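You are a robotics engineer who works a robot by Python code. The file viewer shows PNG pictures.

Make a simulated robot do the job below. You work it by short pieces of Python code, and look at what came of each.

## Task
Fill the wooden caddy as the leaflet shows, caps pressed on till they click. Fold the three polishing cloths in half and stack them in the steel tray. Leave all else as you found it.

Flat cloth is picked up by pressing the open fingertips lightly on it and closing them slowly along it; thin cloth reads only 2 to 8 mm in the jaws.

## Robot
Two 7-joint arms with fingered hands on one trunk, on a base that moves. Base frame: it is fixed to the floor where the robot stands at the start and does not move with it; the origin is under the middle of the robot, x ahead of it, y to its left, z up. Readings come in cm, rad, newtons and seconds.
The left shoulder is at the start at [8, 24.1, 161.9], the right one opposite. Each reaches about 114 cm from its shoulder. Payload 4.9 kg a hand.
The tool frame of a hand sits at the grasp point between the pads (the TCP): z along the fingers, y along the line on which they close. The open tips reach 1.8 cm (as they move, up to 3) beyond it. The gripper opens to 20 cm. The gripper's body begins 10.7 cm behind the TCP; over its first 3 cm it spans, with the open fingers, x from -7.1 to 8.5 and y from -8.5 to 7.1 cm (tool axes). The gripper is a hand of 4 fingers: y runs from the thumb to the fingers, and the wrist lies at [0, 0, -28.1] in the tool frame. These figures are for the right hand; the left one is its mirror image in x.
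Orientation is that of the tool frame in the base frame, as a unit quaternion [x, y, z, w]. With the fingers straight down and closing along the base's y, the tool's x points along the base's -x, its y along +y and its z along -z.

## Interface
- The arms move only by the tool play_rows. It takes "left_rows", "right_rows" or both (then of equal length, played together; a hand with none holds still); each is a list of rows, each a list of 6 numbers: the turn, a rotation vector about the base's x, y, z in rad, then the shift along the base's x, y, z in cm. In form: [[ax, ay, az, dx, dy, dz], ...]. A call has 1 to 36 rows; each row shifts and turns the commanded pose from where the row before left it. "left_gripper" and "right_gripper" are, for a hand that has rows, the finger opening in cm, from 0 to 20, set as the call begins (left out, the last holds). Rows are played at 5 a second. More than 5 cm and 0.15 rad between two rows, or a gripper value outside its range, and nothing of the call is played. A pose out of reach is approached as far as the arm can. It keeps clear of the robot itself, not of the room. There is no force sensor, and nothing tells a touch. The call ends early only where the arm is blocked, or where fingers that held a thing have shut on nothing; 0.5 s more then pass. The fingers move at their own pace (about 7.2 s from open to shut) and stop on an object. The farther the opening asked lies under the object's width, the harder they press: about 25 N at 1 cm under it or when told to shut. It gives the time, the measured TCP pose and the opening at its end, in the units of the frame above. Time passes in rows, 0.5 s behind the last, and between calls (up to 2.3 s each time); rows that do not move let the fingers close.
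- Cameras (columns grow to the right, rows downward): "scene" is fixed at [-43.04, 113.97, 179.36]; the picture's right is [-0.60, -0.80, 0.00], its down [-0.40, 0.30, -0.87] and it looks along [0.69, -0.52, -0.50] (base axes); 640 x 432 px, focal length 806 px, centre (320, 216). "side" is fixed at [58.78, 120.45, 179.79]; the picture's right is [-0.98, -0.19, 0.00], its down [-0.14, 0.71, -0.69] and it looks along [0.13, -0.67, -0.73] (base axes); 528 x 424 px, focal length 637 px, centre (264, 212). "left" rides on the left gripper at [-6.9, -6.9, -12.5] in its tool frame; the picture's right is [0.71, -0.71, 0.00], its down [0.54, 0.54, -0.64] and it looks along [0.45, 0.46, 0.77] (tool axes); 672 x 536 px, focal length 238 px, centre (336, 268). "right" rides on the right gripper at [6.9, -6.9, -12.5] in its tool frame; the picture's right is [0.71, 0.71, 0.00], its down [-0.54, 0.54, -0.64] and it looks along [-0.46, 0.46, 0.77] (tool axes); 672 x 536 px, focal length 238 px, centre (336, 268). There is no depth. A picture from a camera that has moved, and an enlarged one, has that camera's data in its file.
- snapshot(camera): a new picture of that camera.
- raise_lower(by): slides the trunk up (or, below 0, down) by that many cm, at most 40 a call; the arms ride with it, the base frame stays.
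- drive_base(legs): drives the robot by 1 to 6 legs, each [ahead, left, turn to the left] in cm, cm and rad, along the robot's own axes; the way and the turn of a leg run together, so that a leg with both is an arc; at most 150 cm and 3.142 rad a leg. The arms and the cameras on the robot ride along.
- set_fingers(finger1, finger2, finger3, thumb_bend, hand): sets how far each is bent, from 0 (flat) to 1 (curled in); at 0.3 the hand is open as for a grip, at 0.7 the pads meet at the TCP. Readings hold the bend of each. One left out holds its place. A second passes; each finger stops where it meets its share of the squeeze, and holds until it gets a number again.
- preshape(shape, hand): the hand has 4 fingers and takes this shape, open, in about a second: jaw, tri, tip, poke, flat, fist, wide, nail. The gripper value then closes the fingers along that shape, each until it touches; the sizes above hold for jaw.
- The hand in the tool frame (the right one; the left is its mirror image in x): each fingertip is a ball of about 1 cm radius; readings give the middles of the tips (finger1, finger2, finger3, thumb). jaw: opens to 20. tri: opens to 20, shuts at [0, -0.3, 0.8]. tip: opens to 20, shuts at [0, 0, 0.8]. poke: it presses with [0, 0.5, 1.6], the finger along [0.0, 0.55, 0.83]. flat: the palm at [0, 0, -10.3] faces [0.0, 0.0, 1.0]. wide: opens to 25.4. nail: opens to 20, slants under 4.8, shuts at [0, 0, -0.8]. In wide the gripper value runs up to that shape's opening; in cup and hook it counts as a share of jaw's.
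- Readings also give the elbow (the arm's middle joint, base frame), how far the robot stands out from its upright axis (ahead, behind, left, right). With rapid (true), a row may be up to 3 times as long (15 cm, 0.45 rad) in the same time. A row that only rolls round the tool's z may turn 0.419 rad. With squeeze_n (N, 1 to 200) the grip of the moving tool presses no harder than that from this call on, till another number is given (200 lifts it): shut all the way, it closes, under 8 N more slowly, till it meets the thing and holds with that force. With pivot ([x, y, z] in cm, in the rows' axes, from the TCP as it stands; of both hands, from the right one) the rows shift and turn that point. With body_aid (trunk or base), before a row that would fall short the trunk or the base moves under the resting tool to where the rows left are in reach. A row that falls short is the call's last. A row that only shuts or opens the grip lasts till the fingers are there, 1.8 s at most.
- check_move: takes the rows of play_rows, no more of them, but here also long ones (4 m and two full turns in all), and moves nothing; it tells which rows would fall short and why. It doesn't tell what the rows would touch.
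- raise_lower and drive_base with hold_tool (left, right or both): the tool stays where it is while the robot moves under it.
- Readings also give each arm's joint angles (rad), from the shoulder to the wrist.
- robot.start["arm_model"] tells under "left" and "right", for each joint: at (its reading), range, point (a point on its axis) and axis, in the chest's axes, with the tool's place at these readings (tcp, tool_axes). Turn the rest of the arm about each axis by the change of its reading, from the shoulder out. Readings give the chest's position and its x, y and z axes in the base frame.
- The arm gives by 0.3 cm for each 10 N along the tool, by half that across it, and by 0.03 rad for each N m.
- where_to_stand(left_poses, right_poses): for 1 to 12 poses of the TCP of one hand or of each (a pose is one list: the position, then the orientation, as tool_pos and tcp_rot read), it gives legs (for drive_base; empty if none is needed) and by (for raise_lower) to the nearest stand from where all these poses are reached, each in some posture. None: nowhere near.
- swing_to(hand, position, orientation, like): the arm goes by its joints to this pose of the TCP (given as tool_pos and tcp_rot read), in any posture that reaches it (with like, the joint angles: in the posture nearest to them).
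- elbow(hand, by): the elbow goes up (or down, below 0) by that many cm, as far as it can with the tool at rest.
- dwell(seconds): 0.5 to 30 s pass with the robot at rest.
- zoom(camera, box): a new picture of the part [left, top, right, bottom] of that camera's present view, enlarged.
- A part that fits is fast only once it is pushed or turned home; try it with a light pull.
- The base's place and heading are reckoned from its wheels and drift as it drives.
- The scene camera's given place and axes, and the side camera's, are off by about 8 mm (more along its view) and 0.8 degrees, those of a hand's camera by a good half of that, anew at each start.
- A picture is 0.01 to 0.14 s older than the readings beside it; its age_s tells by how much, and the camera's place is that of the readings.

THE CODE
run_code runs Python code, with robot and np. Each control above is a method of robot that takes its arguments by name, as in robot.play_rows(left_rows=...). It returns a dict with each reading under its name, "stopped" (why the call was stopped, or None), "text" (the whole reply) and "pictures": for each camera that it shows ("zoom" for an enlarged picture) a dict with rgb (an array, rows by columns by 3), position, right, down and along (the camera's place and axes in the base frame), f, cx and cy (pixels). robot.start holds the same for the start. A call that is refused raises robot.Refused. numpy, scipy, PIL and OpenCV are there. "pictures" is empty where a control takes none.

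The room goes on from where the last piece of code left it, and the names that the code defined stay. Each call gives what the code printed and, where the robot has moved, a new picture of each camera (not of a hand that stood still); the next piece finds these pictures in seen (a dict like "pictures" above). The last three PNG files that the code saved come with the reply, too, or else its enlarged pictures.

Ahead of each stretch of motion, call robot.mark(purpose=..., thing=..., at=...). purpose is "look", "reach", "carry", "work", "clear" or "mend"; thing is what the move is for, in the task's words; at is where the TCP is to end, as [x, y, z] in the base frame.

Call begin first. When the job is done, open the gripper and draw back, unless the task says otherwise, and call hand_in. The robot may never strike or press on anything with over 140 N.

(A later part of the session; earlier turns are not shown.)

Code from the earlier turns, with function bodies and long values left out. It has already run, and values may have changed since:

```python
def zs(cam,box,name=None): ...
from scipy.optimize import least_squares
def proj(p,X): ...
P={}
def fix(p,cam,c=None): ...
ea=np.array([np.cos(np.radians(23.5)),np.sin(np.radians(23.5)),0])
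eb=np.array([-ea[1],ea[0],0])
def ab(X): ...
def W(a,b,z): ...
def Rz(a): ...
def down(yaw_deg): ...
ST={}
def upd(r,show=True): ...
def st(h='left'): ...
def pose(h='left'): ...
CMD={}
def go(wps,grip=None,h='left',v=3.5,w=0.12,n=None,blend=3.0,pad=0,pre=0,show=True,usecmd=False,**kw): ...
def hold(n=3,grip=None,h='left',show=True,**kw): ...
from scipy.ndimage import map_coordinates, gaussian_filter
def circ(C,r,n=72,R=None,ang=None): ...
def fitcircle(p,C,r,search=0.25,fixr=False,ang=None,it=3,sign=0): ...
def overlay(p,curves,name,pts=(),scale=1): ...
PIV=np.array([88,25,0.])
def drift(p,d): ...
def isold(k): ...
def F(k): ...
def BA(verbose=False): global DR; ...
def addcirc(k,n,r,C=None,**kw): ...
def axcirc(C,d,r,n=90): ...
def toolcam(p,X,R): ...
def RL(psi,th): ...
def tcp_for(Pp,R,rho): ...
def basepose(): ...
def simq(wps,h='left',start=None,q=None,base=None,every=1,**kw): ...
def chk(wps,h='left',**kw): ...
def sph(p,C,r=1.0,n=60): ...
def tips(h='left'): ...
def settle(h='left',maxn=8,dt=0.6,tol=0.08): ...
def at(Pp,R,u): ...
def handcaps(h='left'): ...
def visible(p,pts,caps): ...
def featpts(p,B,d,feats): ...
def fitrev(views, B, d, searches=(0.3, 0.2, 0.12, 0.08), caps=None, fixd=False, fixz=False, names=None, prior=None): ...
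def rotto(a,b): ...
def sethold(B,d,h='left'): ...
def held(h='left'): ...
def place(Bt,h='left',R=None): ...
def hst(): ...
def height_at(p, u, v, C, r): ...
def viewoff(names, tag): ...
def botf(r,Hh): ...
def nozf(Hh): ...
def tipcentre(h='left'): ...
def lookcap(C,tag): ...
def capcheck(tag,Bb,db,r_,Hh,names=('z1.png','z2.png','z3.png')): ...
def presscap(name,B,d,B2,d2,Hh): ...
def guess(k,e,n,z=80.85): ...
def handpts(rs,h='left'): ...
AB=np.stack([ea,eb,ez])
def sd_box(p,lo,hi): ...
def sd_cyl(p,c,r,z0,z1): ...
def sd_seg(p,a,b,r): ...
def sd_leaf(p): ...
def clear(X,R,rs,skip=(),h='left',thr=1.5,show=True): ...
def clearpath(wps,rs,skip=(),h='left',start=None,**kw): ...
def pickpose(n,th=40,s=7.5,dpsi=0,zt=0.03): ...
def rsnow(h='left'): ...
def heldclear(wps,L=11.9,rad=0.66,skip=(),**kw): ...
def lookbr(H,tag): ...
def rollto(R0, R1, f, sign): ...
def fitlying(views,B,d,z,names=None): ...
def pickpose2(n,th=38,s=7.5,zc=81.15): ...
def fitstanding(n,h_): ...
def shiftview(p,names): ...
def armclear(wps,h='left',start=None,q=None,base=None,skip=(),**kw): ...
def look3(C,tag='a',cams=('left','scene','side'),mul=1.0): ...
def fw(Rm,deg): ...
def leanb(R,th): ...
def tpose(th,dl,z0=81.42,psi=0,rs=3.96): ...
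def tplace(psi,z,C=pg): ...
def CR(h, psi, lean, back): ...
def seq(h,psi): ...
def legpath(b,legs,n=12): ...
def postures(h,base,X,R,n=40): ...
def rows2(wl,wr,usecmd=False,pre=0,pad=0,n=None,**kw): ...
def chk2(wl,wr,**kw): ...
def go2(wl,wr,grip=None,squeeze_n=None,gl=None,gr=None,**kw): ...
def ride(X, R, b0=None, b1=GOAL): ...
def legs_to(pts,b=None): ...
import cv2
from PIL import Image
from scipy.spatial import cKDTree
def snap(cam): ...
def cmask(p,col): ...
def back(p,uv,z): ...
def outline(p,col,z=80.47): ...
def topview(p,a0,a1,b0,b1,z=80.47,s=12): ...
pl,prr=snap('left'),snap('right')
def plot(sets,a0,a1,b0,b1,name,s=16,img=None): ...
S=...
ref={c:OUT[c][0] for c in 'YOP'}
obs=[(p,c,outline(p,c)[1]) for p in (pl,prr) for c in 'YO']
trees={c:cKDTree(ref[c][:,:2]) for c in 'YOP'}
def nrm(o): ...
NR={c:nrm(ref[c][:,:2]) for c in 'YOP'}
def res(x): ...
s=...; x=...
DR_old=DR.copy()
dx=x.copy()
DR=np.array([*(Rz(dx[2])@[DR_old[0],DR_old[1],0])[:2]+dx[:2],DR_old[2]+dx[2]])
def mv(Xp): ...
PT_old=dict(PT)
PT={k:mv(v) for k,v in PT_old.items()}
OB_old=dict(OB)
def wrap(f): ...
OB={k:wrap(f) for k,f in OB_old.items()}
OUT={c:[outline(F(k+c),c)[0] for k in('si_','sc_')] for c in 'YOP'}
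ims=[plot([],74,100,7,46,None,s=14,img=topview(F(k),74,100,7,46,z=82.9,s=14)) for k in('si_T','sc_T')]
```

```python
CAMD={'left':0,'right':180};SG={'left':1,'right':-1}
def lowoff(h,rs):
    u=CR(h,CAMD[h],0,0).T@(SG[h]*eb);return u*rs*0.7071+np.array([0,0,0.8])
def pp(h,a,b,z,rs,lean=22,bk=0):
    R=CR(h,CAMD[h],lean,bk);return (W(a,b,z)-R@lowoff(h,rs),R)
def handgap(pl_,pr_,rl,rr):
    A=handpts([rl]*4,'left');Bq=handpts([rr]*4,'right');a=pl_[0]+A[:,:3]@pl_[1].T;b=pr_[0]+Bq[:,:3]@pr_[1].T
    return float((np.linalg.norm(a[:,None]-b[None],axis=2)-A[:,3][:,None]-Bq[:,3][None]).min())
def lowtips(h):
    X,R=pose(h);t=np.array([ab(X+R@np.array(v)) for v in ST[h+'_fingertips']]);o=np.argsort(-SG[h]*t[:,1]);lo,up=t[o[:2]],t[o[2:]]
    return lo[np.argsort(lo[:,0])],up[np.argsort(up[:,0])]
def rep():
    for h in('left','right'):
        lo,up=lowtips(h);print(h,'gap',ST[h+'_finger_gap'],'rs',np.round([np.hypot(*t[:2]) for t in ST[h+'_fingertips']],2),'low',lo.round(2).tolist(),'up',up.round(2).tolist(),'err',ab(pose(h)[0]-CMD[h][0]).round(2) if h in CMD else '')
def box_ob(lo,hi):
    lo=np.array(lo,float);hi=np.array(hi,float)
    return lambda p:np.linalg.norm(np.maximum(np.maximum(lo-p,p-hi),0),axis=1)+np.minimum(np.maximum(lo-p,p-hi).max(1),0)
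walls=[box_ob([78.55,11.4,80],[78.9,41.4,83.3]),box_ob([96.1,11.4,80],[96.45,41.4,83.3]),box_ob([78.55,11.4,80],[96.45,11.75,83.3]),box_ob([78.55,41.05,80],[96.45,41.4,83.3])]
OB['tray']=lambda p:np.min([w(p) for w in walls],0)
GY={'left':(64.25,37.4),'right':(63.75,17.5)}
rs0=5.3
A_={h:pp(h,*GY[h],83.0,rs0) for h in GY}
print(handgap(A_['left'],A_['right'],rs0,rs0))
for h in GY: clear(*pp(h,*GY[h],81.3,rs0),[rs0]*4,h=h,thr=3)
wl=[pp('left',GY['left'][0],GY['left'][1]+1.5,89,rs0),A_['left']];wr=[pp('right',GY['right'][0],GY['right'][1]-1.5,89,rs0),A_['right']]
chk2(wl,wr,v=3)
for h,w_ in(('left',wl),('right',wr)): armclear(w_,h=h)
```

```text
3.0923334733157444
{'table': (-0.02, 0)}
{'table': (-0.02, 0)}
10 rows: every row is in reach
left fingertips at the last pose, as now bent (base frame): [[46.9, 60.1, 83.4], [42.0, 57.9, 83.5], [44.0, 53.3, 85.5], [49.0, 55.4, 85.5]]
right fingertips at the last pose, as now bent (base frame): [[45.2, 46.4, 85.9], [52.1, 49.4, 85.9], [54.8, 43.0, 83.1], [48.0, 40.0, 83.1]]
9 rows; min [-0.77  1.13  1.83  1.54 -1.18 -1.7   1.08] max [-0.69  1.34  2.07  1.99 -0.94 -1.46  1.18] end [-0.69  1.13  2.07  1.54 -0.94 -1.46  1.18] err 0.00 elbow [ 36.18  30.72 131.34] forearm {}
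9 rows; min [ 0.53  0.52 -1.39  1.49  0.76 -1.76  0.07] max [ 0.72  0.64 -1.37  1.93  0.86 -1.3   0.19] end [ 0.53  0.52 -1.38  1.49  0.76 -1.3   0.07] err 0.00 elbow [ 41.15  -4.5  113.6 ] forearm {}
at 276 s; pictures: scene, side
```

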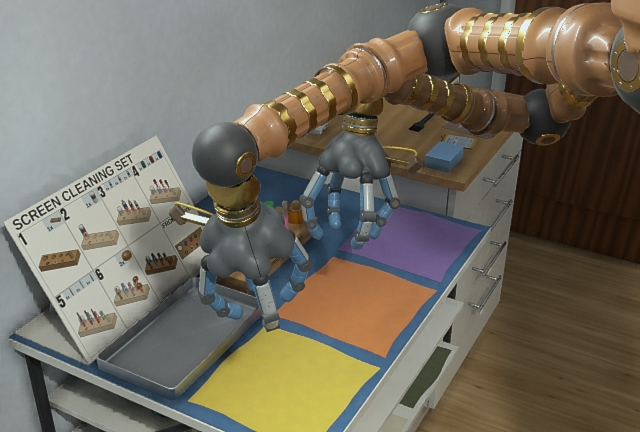

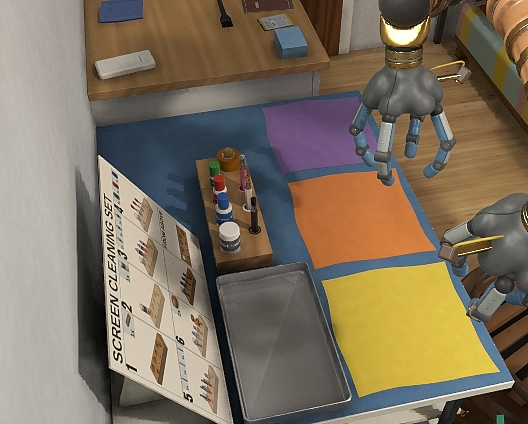

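```python
A_={h:pp(h,*GY[h],82.0,rs0) for h in GY}
wl=[pp('left',GY['left'][0],GY['left'][1]+1.5,88,rs0),A_['left']];wr=[pp('right',GY['right'][0],GY['right'][1]-1.5,88,rs0),A_['right']]
robot.mark(purpose='reach',thing='yellow polishing cloth',at=list(A_['left'][0]))
go2(wl,wr,gl=8.6,v=3);rep()
def lookc(C,tag,hf=17,cams=('scene','side')):
    out=[]
    for cam in cams:
        p=snap(cam);u,v=proj(p,C);s=abs(p['f']/((np.array(C)-p['position'])@p['along']));Hh,Ww=p['rgb'].shape[:2]
        hu=min(max(hf*s,Ww/12.),Ww/2);hv=hu*Hh/Ww;u=np.clip(u,hu,Ww-hu);v=np.clip(v,hv,Hh-hv)
        q=fix(zs(cam,[int(u-hu),int(v-hv),int(u+hu),int(v+hv)]),cam);q=drift(q,DR) if cam in('scene','side') else q;LP[cam+'_'+tag]=q;out.append(q)
    return out
LP={}
V=lookc(W(64,27.5,82),'y0',hf=19)
```

```text
t 279.1 left [45.23, 56.91, 84.17] ab [64.17 34.15 84.17] [-0.554, 0.81, -0.187, -0.035] gap 8.63 jaw bend [0.53, 0.53, 0.53, 0.53]
  tips [[-5.27, 0.04, 0.79], [0.04, 5.3, 0.82], [5.33, -0.03, 0.77], [-0.05, -5.29, 0.78]] q [-0.698, 1.121, 2.079, 1.553, -0.909, -1.459, 1.175] el [36.1, 30.4, 130.7] base [-0.11, 10.93, 0.456] chest [0.95, 11.43, 151.89]
t 279.1 right [50.16, 44.48, 84.24] ab [63.74 20.79 84.24] [0.181, 0.965, 0.159, -0.105] gap 8.66 jaw bend [0.53, 0.53, 0.53, 0.53]
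  tips [[5.3, -0.05, 0.84], [0.01, 5.29, 0.81], [-5.28, -0.06, 0.85], [-0.01, -5.3, 0.81]] q [0.532, 0.51, -1.389, 1.497, 0.742, -1.295, 0.068] el [40.8, -4.7, 113.2] base [-0.11, 10.93, 0.456] chest [0.95, 11.43, 151.89]
left gap 8.63 rs [5.27 5.3  5.33 5.29] low [[60.38, 37.28, 82.02], [67.86, 37.36, 82.03]] up [[60.44, 30.34, 84.87], [67.96, 30.44, 84.83]] err [-0.08 -0.07  0.02]
right gap 8.66 rs [5.3  5.29 5.28 5.3 ] low [[60.02, 17.6, 82.06], [67.45, 17.62, 82.06]] up [[59.94, 24.53, 84.83], [67.45, 24.58, 84.91]] err [-0.01  0.11  0.09]
at 279 s; pictures: scene, right, left, side, 720_zoom.png, 722_zoom.png
```

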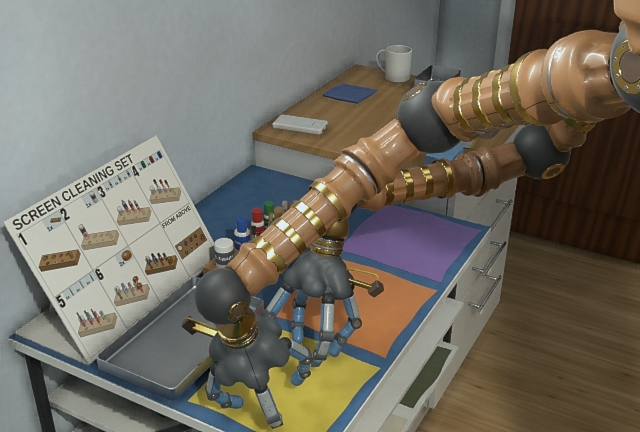

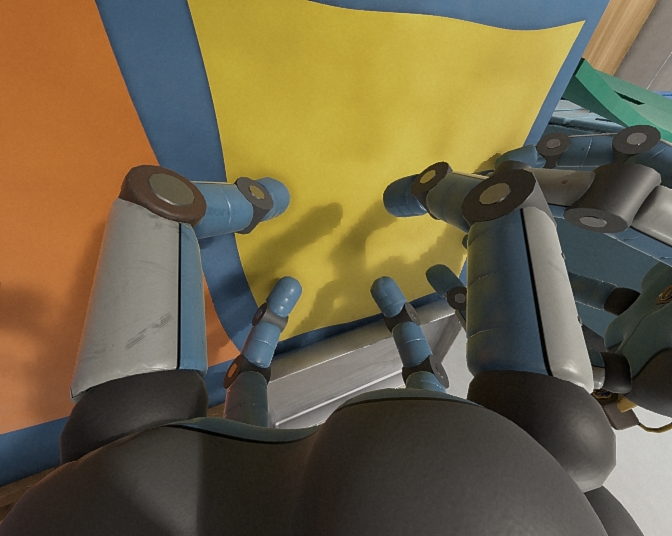

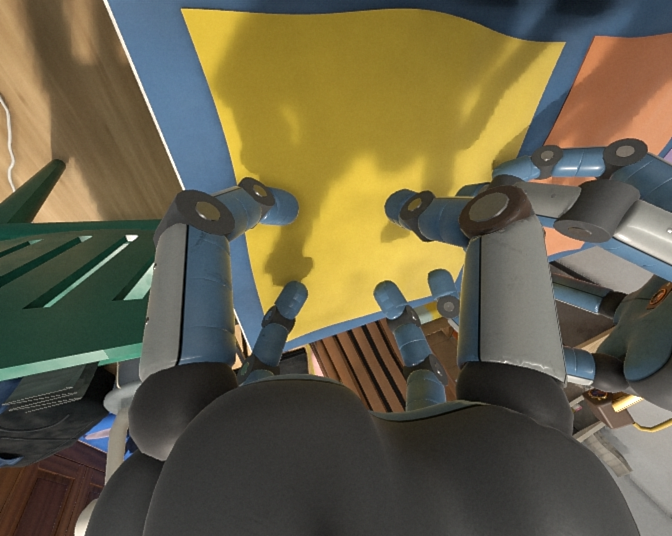

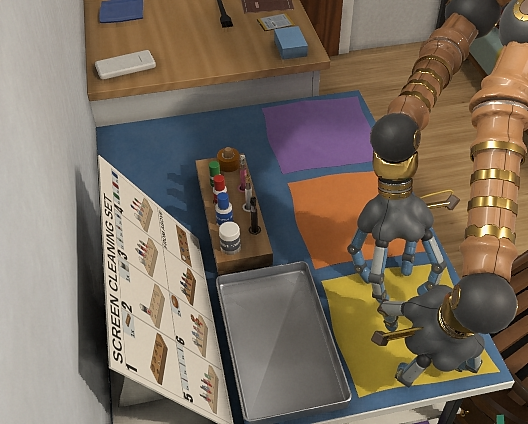

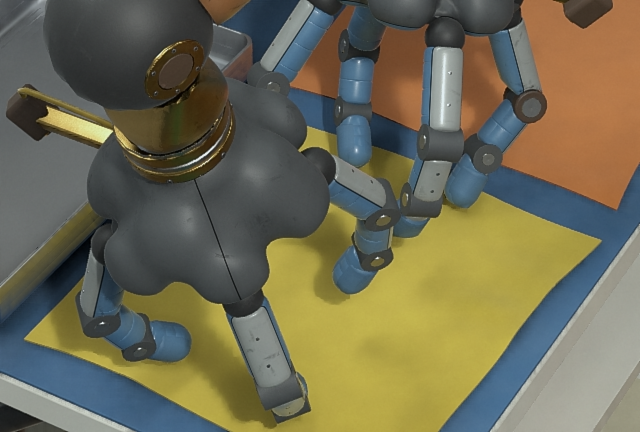

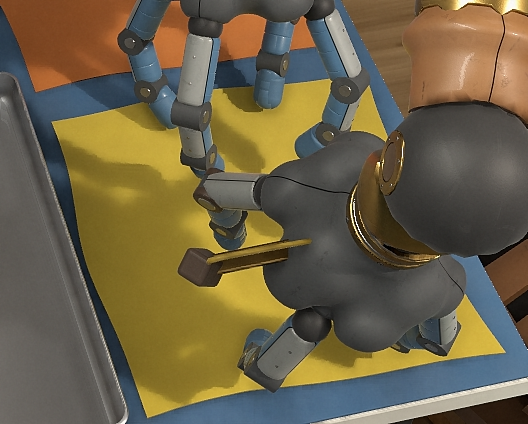

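```python
A_={h:pp(h,*GY[h],81.25,rs0) for h in GY}
robot.mark(purpose='work',thing='yellow polishing cloth',at=list(A_['left'][0]))
go2([A_['left']],[A_['right']],n=3);rep()
```

```text
t 280.2 left [45.28, 57.06, 83.54] ab [64.28 34.27 83.54] [-0.551, 0.813, -0.185, -0.035] gap 8.63 jaw bend [0.53, 0.53, 0.53, 0.53]
  tips [[-5.24, -0.03, 0.8], [0.04, 5.3, 0.82], [5.33, -0.03, 0.77], [-0.05, -5.29, 0.78]] q [-0.691, 1.11, 2.077, 1.531, -0.908, -1.449, 1.176] el [35.9, 30.6, 130.2] base [-0.1, 10.93, 0.456] chest [0.88, 11.39, 151.9]
t 280.2 right [50.26, 44.31, 83.58] ab [63.76 20.59 83.58] [0.185, 0.964, 0.155, -0.11] gap 8.66 jaw bend [0.53, 0.53, 0.53, 0.53]
  tips [[5.3, -0.05, 0.84], [0.01, 5.29, 0.81], [-5.22, 0.09, 0.73], [0.02, -5.15, 0.79]] q [0.525, 0.508, -1.382, 1.473, 0.752, -1.288, 0.059] el [40.8, -4.5, 113.2] base [-0.1, 10.93, 0.456] chest [0.88, 11.39, 151.9]
left gap 8.63 rs [5.24 5.3  5.33 5.29] low [[60.52, 37.44, 81.4], [68.02, 37.38, 81.44]] up [[60.51, 30.48, 84.22], [68.04, 30.53, 84.19]] err [0.03 0.05 0.14]
right gap 8.66 rs [5.3  5.29 5.22 5.15] low [[60.08, 17.53, 81.52], [67.49, 17.49, 81.52]] up [[59.99, 24.36, 84.22], [67.51, 24.36, 84.2]] err [ 0.01 -0.08  0.18]
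at 280 s; pictures: scene, right, left, side
```

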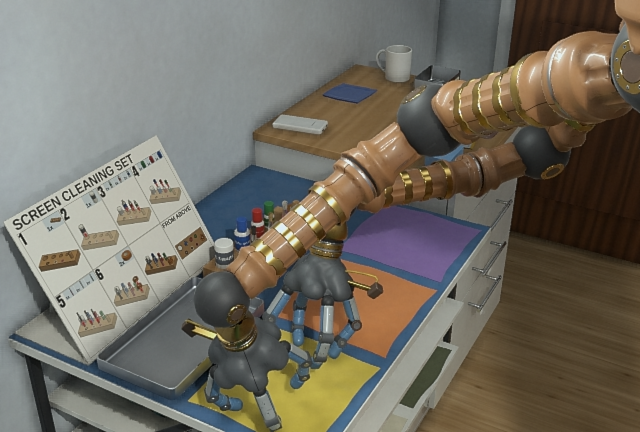

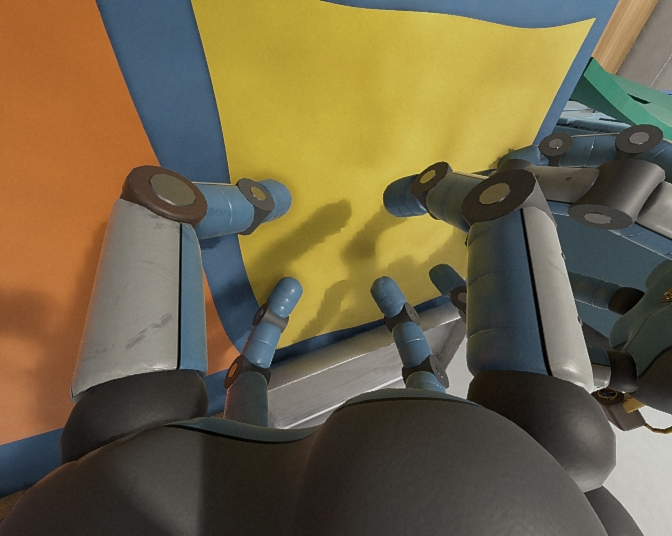

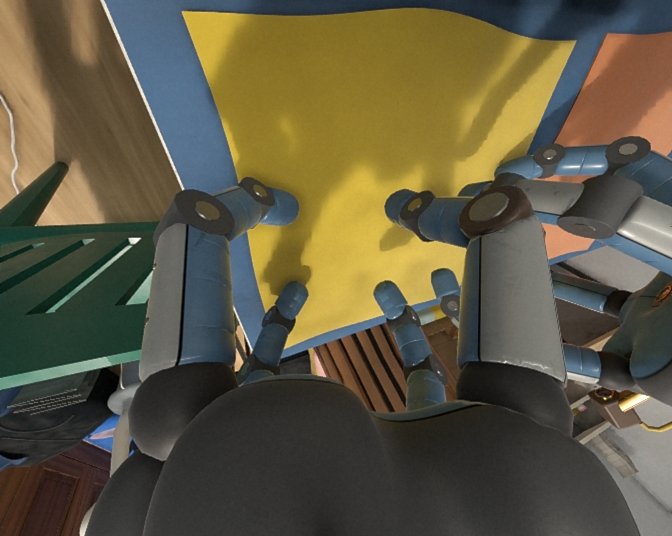

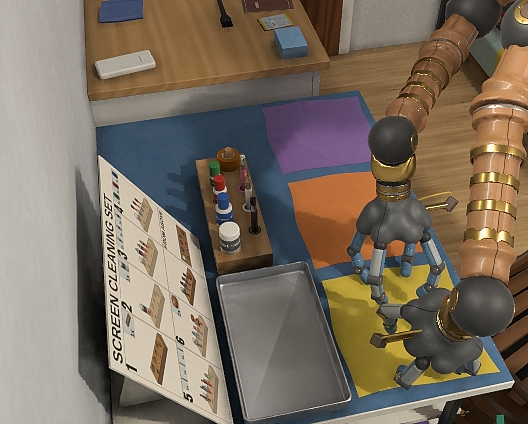

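```python
def closeto(G,rs,z,n=3,lean=22,**kw):
    ln=lean if isinstance(lean,dict) else {h:lean for h in G};zz=z if isinstance(z,dict) else {h:z for h in G}
    A={h:pp(h,*G[h],zz[h],rs,ln[h]) for h in G}
    go2([A['left']],[A['right']],n=n,usecmd=True,grip=kw.pop('grip',2*rs-2),**kw);rep()
closeto(GY,4.3,81.25,squeeze_n=25)
V=lookc(W(64,27.5,82),'y1',hf=19)
```

```text
t 281.3 left [45.06, 57.67, 83.07] ab [64.32 34.92 83.07] [-0.551, 0.813, -0.187, -0.037] gap 6.27 jaw bend [0.63, 0.63, 0.64, 0.58]
  tips [[-3.11, 0.0, 0.42], [-0.02, 3.19, 0.47], [2.86, -0.05, 0.28], [0.08, -3.53, 0.43]] q [-0.674, 1.101, 2.072, 1.515, -0.908, -1.45, 1.175] el [35.8, 31.4, 129.9] base [-0.11, 10.93, 0.456] chest [0.92, 11.42, 151.87]
t 281.3 right [50.5, 43.74, 83.14] ab [63.75 19.98 83.14] [0.187, 0.964, 0.154, -0.111] gap 6.42 jaw bend [0.63, 0.63, 0.63, 0.57]
  tips [[3.16, -0.05, 0.38], [-0.01, 3.06, 0.43], [-3.22, 0.0, 0.39], [0.0, -3.7, 0.43]] q [0.541, 0.501, -1.386, 1.471, 0.752, -1.288, 0.047] el [40.5, -4.9, 113.0] base [-0.11, 10.93, 0.456] chest [0.92, 11.42, 151.87]
left gap 6.27 rs [3.11 3.19 2.86 3.53] low [[62.08, 36.86, 81.79], [66.52, 36.79, 81.85]] up [[62.32, 32.92, 83.58], [66.75, 32.38, 83.62]] err [ 0.07  0.04 -0.06]
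right gap 6.42 rs [3.16 3.06 3.22 3.7 ] low [[61.11, 17.72, 81.8], [66.0, 17.99, 81.9]] up [[61.5, 22.17, 83.63], [65.94, 22.12, 83.52]] err [ 0.   -0.04  0.01]
at 281 s; pictures: scene, right, left, side, 728_zoom.png, 730_zoom.png
```

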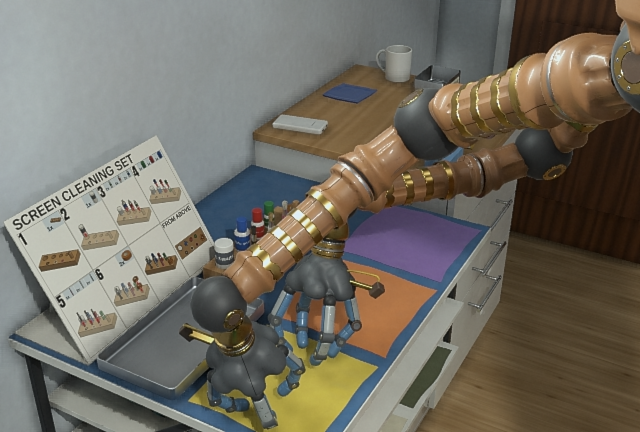

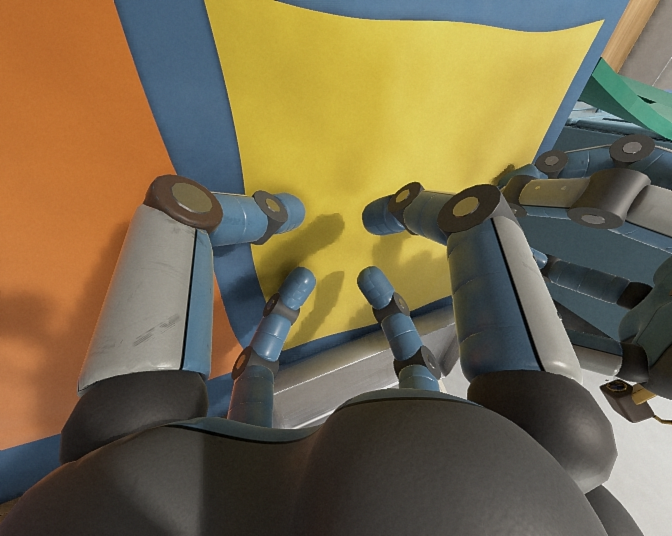

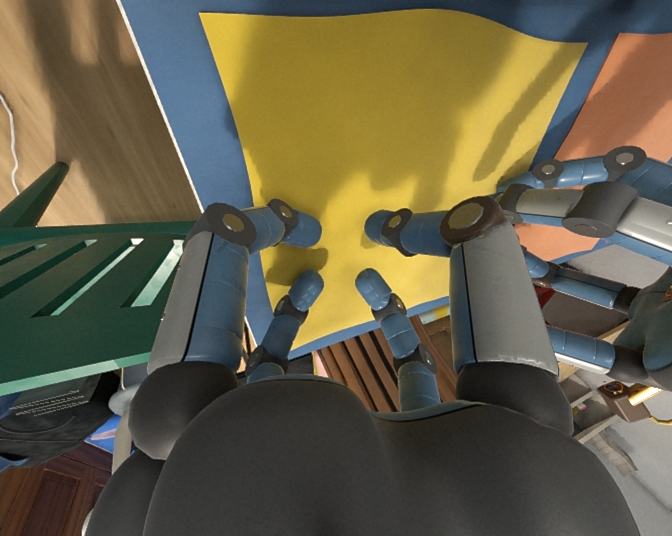

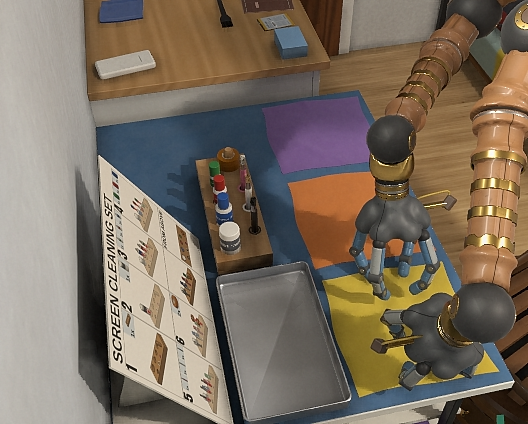

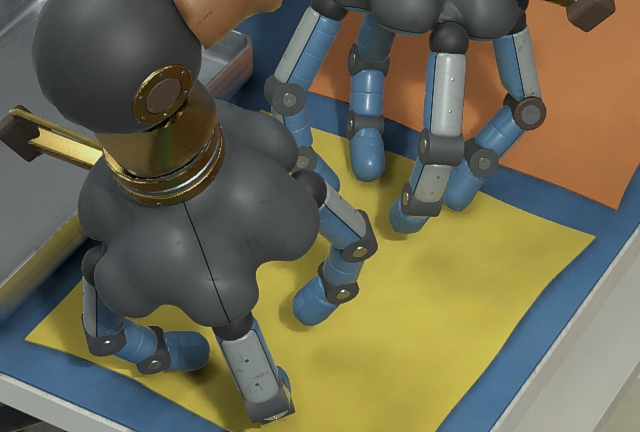

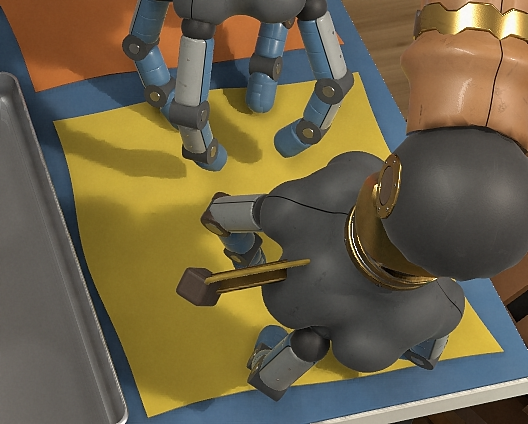

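```python
r=robot.snapshot(camera='right');print(r['text'][:2500])
pl,prr=snap('left'),snap('right')
def allout(p,col,z=80.47,amin=150):
    m=cmask(p,col).astype(np.uint8);cs,_=cv2.findContours(m,cv2.RETR_EXTERNAL,cv2.CHAIN_APPROX_NONE)
    cs=[c[:,0,:] for c in cs if cv2.contourArea(c)>amin];return back(p,np.concatenate(cs)+0.5,z) if cs else np.zeros((0,3))
plot([(OUT['Y'][0],(0,0,0)),(allout(pl,'Y'),(255,0,0)),(allout(prr,'Y'),(0,0,255)),(allout(V[1],'Y'),(0,160,0))],48,80,12,44,'o1.png',s=22);
```

```text
taken
at 281 s; pictures: o1.png
```

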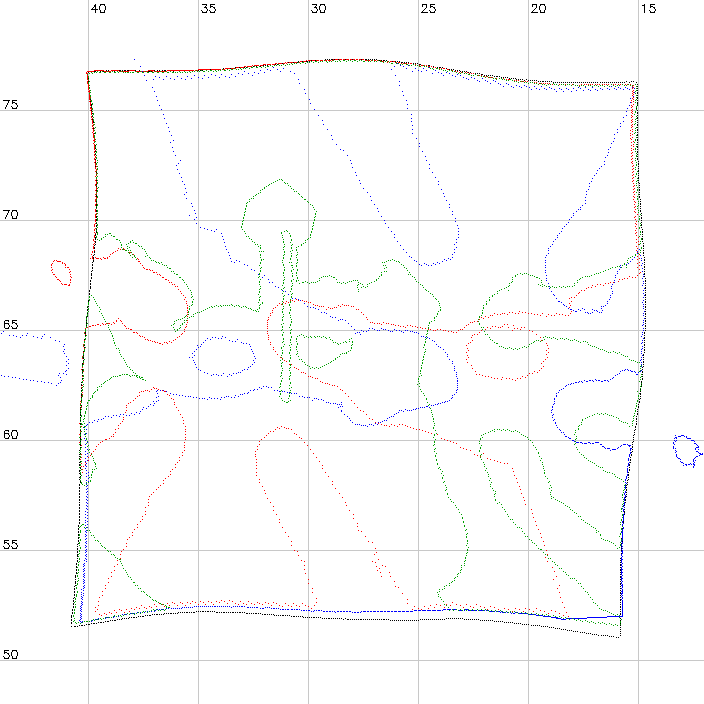

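```python
r=upd(robot.dwell(seconds=0.5));print(r['text']);rep()
```

```text
time: 281.8
left_tool_pos: [45.06, 57.64, 83.2]
left_tcp_rot: [-0.551, 0.813, -0.187, -0.036]
left_finger_gap: 6.46
left_shape: jaw
left_bend: [0.58, 0.58, 0.57, 0.57]
left_fingertips: [[-4.08, -0.01, 0.8], [-0.01, 4.05, 0.75], [4.2, -0.01, 0.82], [0.01, -4.32, 0.81]]
left_joint angles: [-0.675, 1.101, 2.072, 1.518, -0.906, -1.452, 1.173]
left_elbow: [35.8, 31.3, 129.9]
right_tool_pos: [50.45, 43.76, 83.21]
right_tcp_rot: [0.186, 0.964, 0.157, -0.111]
right_finger_gap: 6.46
right_shape: jaw
right_bend: [0.57, 0.57, 0.58, 0.57]
right_fingertips: [[4.23, -0.08, 0.86], [0.03, 4.19, 0.78], [-4.03, -0.07, 0.71], [-0.07, -3.99, 0.7]]
right_joint angles: [0.546, 0.497, -1.388, 1.475, 0.749, -1.285, 0.044]
right_elbow: [40.4, -4.9, 113.0]
trunk travel left (down, up): [-53.7, 30.3]
robot x, y, heading: [-0.1, 10.93, 0.456]
stands out: [74.0, 30.0, 39.0, 41.0]
chest position: [0.92, 11.4, 151.9]
chest axes: [[0.8987, 0.4385, -0.004], [-0.4385, 0.8987, 0.0004], [0.0038, 0.0014, 1.0]]
left gap 6.46 rs [4.08 4.05 4.2  4.32] low [[61.46, 37.29, 81.43], [67.21, 37.25, 81.38]] up [[61.33, 31.84, 83.55], [67.34, 31.74, 83.59]] err [0.06 0.01 0.07]
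right gap 6.46 rs [4.23 4.19 4.03 3.99] low [[60.92, 17.63, 81.5], [66.49, 17.58, 81.44]] up [[60.68, 23.07, 83.54], [66.67, 23.06, 83.59]] err [-0.04 -0.01  0.08]
at 282 s; pictures: scene, side
```

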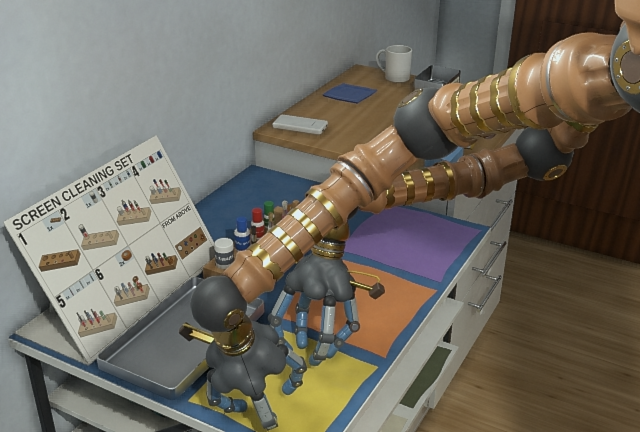

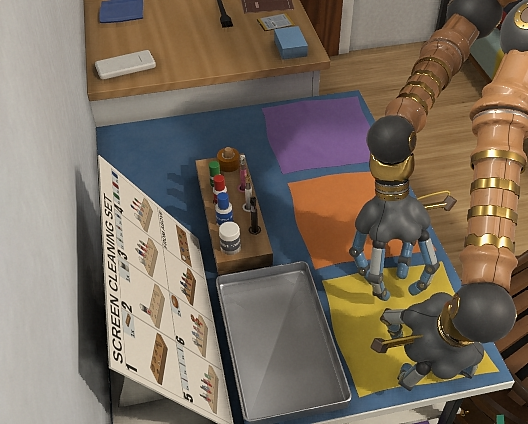

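```python
closeto(GY,3.3,{'left':81.1,'right':81.2},squeeze_n=7,n=4)
V=lookc(W(64,27.5,82),'y2',hf=19)
def showY(col='Y',name='o1.png',lim=(48,80,12,44),z=80.47):
    pl,prr=snap('left'),snap('right')
    plot([(OUT[col][0],(0,0,0)),(allout(pl,col,z),(255,0,0)),(allout(prr,col,z),(0,0,255)),(allout(V[1],col,z),(0,160,0))],*lim,name,s=18);
showY()
```

```text
STOPPED: stopped in row 4 (right hand): the held thing left the tool; the commanded pose is now the measured one
t 283.3 left [44.74, 58.22, 82.85] ab [64.24 35.55 82.85] [-0.551, 0.813, -0.187, -0.036] gap 4.45 jaw bend [0.62, 0.62, 0.61, 0.61]
  tips [[-3.01, 0.0, 0.67], [-0.03, 2.97, 0.76], [3.32, -0.01, 0.83], [0.0, -3.2, 0.78]] q [-0.661, 1.093, 2.068, 1.508, -0.904, -1.452, 1.168] el [35.7, 31.9, 129.6] base [-0.1, 10.93, 0.456] chest [0.91, 11.39, 151.9]
t 283.3 right [50.73, 43.09, 82.94] ab [63.7  19.29 82.94] [0.186, 0.964, 0.157, -0.111] gap 4.48 jaw bend [0.61, 0.61, 0.62, 0.61]
  tips [[3.07, 0.03, 0.79], [0.03, 3.13, 0.78], [-3.1, -0.04, 0.69], [0.03, -3.08, 0.7]] q [0.569, 0.49, -1.395, 1.478, 0.747, -1.286, 0.028] el [40.1, -5.4, 112.8] base [-0.1, 10.93, 0.456] chest [0.91, 11.39, 151.9]
left gap 4.45 rs [3.01 2.97 3.32 3.2 ] low [[62.17, 37.24, 81.35], [66.38, 37.27, 81.43]] up [[61.89, 33.07, 82.96], [66.5, 33.15, 82.97]] err [-0.01  0.02  0.13]
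right gap 4.48 rs [3.07 3.13 3.1  3.08] low [[61.49, 17.56, 81.5], [65.85, 17.48, 81.45]] up [[61.57, 21.63, 83.05], [65.91, 21.64, 83.04]] err [-0.05 -0.08  0.12]
at 283 s; pictures: scene, right, left, side, o1.png
```

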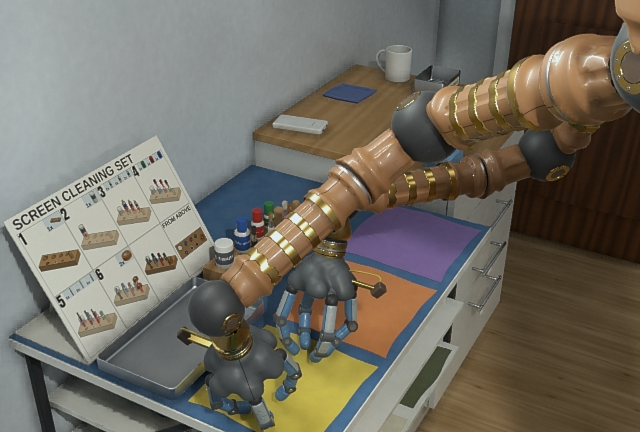

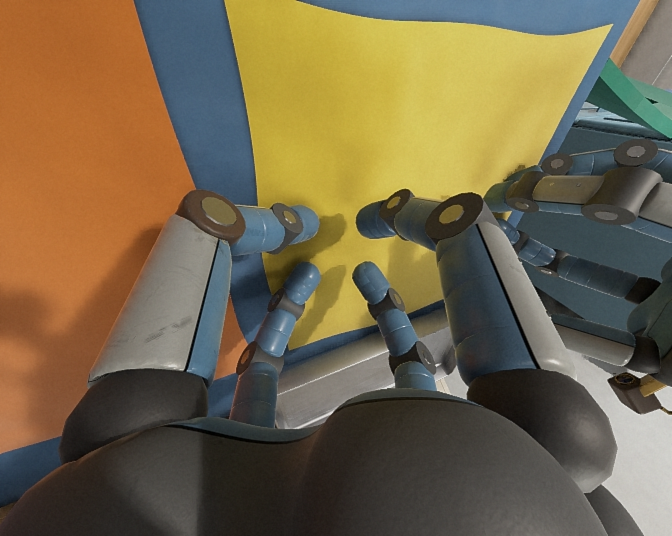

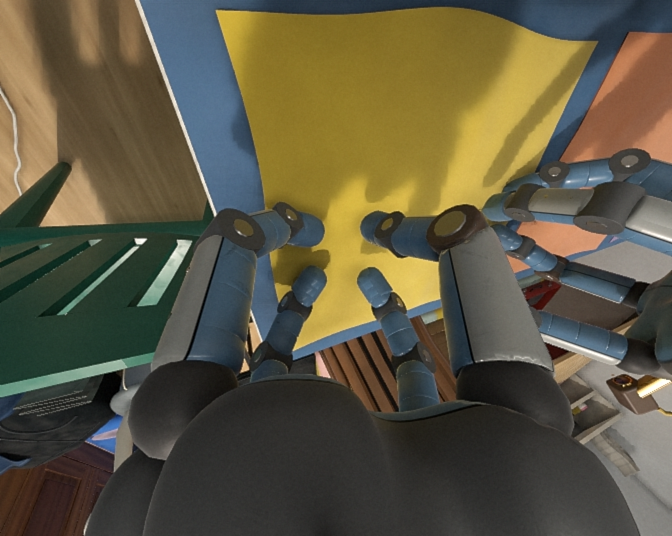

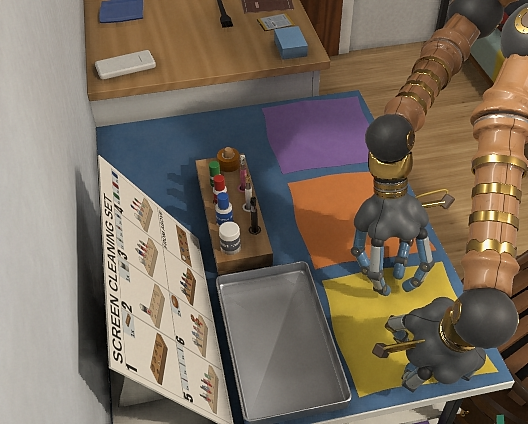

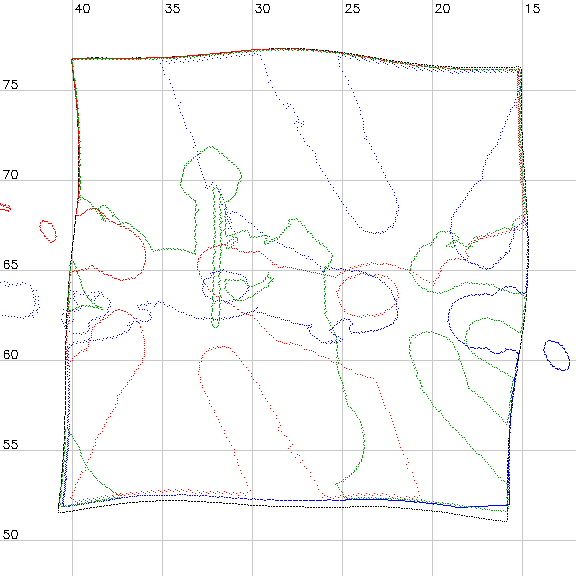

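```python
zs('left',[240,180,420,324]);zs('right',[240,180,420,324]);zs('scene',[195,365,295,432]);print(robot.start.keys())
```

```text
dict_keys(['stopped', 'text', 'time', 'left_tool_pos', 'left_tcp_rot', 'left_finger_gap', 'left_shape', 'left_bend', 'left_fingertips', 'left_joint angles', 'left_elbow', 'right_tool_pos', 'right_tcp_rot', 'right_finger_gap', 'right_shape', 'right_bend', 'right_fingertips', 'right_joint angles', 'right_elbow', 'trunk travel left (down, up)', 'robot x, y, heading', 'stands out', 'chest position', 'chest axes', 'pictures', 'arm_model'])
at 283 s; pictures: 745_zoom.png, 746_zoom.png, 747_zoom.png
```

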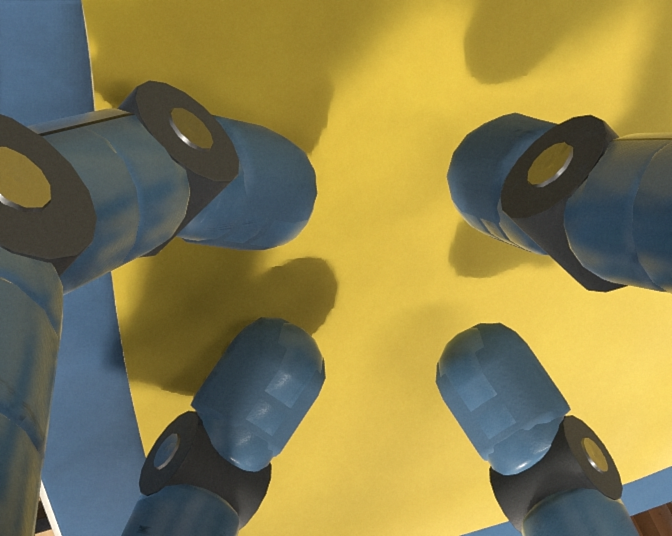

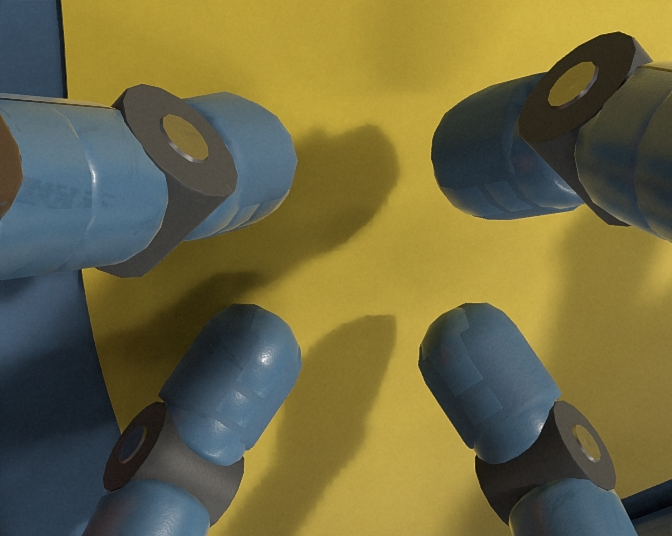

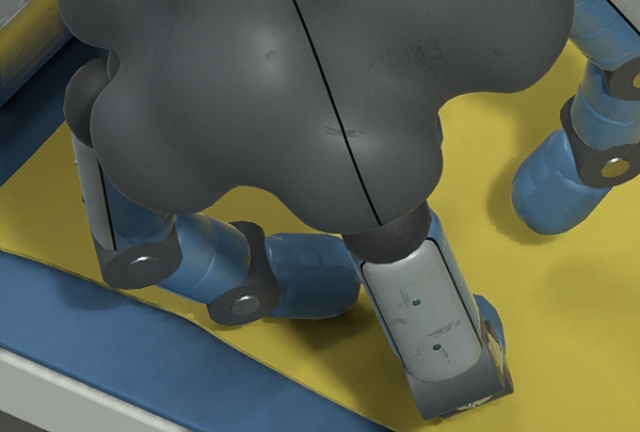

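```python
def edgeprof(o,side):
    q=o@AB.T;a0,a1,b0,b1=q[:,0].min(),q[:,0].max(),q[:,1].min(),q[:,1].max()
    if side=='far': m=(q[:,0]>a1-1.6)&(q[:,1]>b0+1.2)&(q[:,1]<b1-1.5);return q[m][:,[1,0]]
    if side=='near': m=(q[:,0]<a0+1.6)&(q[:,1]>b0+1.5)&(q[:,1]<b1-0.5);return q[m][:,[1,0]]
    if side=='left': m=(q[:,1]>b1-1.6)&(q[:,0]>a0+1.5)&(q[:,0]<a1-1);return q[m][:,[0,1]]
    if side=='right': m=(q[:,1]<b0+1.6)&(q[:,0]>a0+0.8)&(q[:,0]<a1-1.5);return q[m][:,[0,1]]
im=np.full((900,1100,3),255,np.uint8)
for i,side in enumerate(('far','near','left','right')):
    for c,col in (('O',(220,100,0)),('P',(120,0,160)),('Y',(0,150,0))):
        for o in OUT[c][:1]:
            e=edgeprof(o,side);q=o@AB.T;c0=(q[:,1].min()+q[:,1].max())/2 if i<2 else (q[:,0].min()+q[:,0].max())/2
            for s_,v_ in e:
                x=int(550+(s_-c0)*40);y=int(110+i*220-(v_-e[:,1].mean())*120)
                if 0<=y<900: cv2.circle(im,(x,y),1,col,-1)
for k in range(-12,13): cv2.line(im,(550+k*40,0),(550+k*40,10),(0,0,0));cv2.putText(im,str(k),(544+k*40,24),0,0.4,(0,0,0))
Image.fromarray(im).save('o1.png')
p=snap('scene');u,v=proj(p,W(62,40.3,80.5));print(u,v)
p=snap('side');u,v=proj(p,W(64,40.3,80.5));zs('side',[int(u-60),int(v-70),int(u+60),int(v+26)],'o2.png');
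zs('left',[200,120,380,370],'o3.png');
```

```text
258.1969718456562 432.06124612768195
at 283 s; pictures: o1.png, o2.png, o3.png
```

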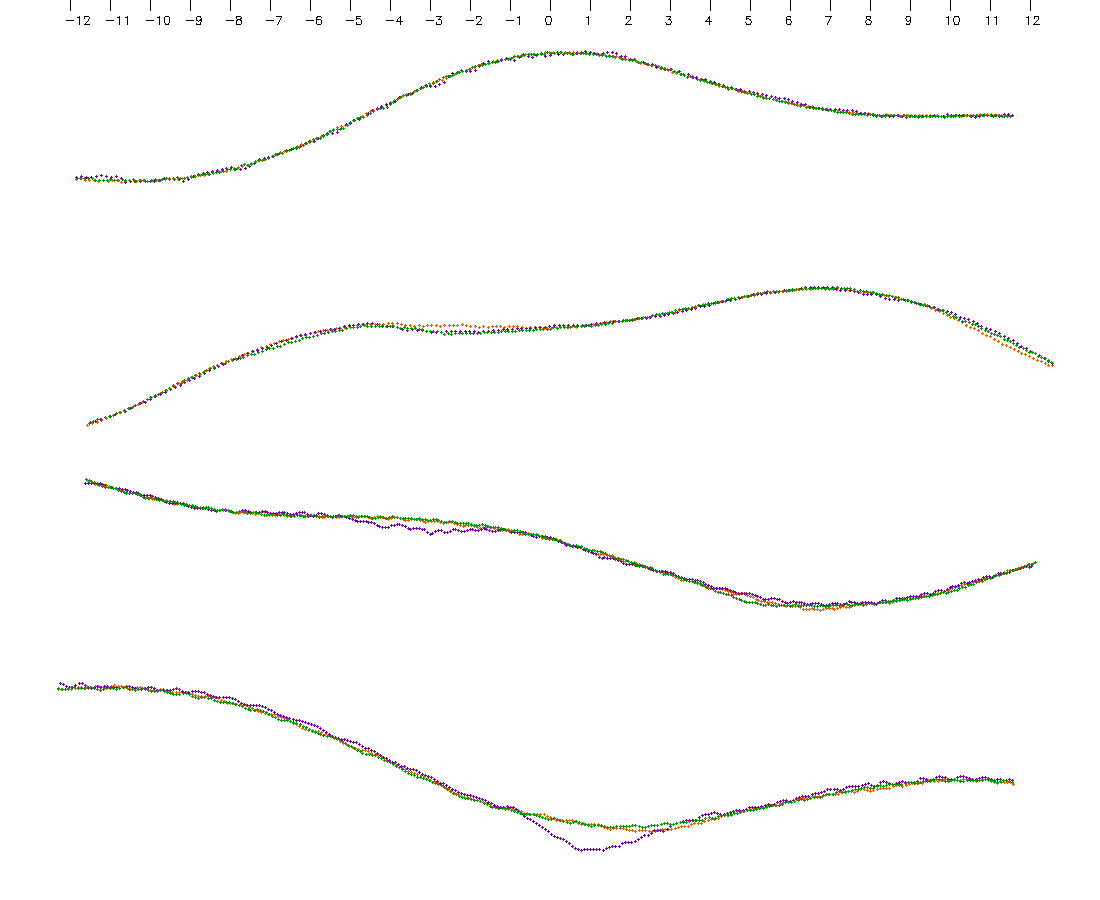

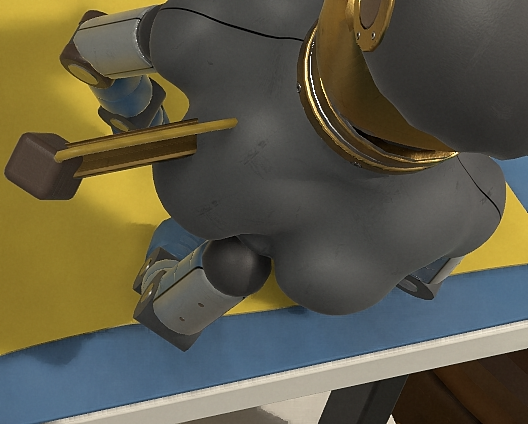

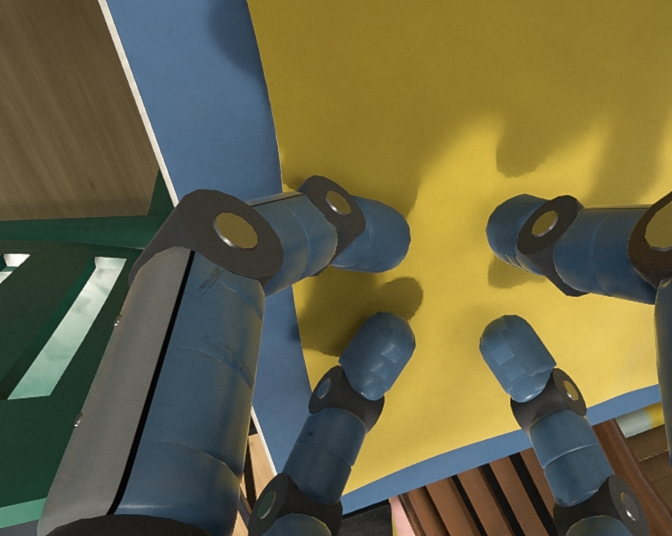

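```python
for h in GY: CMD[h]=pose(h)
closeto(GY,2.6,{'left':81.28,'right':81.36},squeeze_n=4,n=4)
closeto(GY,2.05,{'left':81.28,'right':81.36},n=4)
V=lookc(W(64,27.5,82),'y3',hf=19);showY()
zs('left',[240,180,420,324],'o2.png');zs('right',[240,180,420,324],'o3.png');
```

```text
t 284.6 left [44.61, 58.62, 82.77] ab [64.28 35.97 82.77] [-0.551, 0.813, -0.187, -0.036] gap 3.31 jaw bend [0.64, 0.64, 0.64, 0.63]
  tips [[-2.45, -0.09, 0.79], [0.1, 2.49, 0.81], [2.61, -0.03, 0.73], [0.0, -2.61, 0.82]] q [-0.653, 1.089, 2.065, 1.501, -0.906, -1.454, 1.166] el [35.7, 32.2, 129.5] base [-0.11, 10.93, 0.456] chest [0.93, 11.41, 151.89]
t 284.6 right [50.91, 42.78, 82.79] ab [63.75 18.93 82.79] [0.184, 0.964, 0.158, -0.106] gap 3.23 jaw bend [0.65, 0.65, 0.65, 0.64]
  tips [[2.29, -0.01, 0.62], [-0.02, 2.34, 0.57], [-2.23, -0.02, 0.56], [-0.02, -2.27, 0.67]] q [0.583, 0.485, -1.401, 1.485, 0.733, -1.286, 0.023] el [39.9, -5.7, 112.7] base [-0.11, 10.93, 0.456] chest [0.93, 11.41, 151.89]
left gap 3.31 rs [2.45 2.49 2.61 2.61] low [[62.46, 37.24, 81.39], [66.09, 37.21, 81.41]] up [[62.45, 33.97, 82.79], [66.12, 33.94, 82.7]] err [ 0.03 -0.03  0.06]
right gap 3.23 rs [2.29 2.34 2.23 2.27] low [[62.15, 17.68, 81.56], [65.31, 17.66, 81.68]] up [[62.12, 20.66, 82.81], [65.42, 20.66, 82.88]] err [-0.    0.03 -0.  ]
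t 286.3 left [44.44, 58.95, 82.61] ab [64.26 36.34 82.61] [-0.551, 0.813, -0.187, -0.036] gap 2.17 jaw bend [0.67, 0.67, 0.66, 0.65]
  tips [[-1.91, -0.17, 0.78], [0.06, 1.85, 0.84], [1.96, 0.0, 0.8], [0.0, -2.09, 0.79]] q [-0.646, 1.086, 2.061, 1.496, -0.904, -1.456, 1.162] el [35.6, 32.6, 129.3] base [-0.11, 10.93, 0.456] chest [0.91, 11.41, 151.9]
t 286.3 right [51.03, 42.47, 82.71] ab [63.73 18.6  82.71] [0.184, 0.964, 0.158, -0.106] gap 2.2 jaw bend [0.66, 0.66, 0.66, 0.66]
  tips [[2.05, 0.03, 0.74], [-0.04, 1.97, 0.68], [-2.0, 0.05, 0.82], [0.04, -1.91, 0.75]] q [0.593, 0.482, -1.405, 1.487, 0.733, -1.288, 0.016] el [39.7, -5.9, 112.6] base [-0.11, 10.93, 0.456] chest [0.91, 11.41, 151.9]
left gap 2.17 rs [1.92 1.85 1.96 2.09] low [[62.91, 37.21, 81.36], [65.73, 37.18, 81.43]] up [[62.87, 34.76, 82.39], [65.73, 34.67, 82.43]] err [ 0.01 -0.02  0.05]
right gap 2.2 rs [2.05 1.97 2.   1.91] low [[62.35, 17.66, 81.52], [65.18, 17.62, 81.44]] up [[62.31, 20.24, 82.57], [65.16, 20.12, 82.59]] err [-0.02  0.06  0.07]
at 286 s; pictures: scene, right, left, side, o1.png, o2.png, o3.png
```

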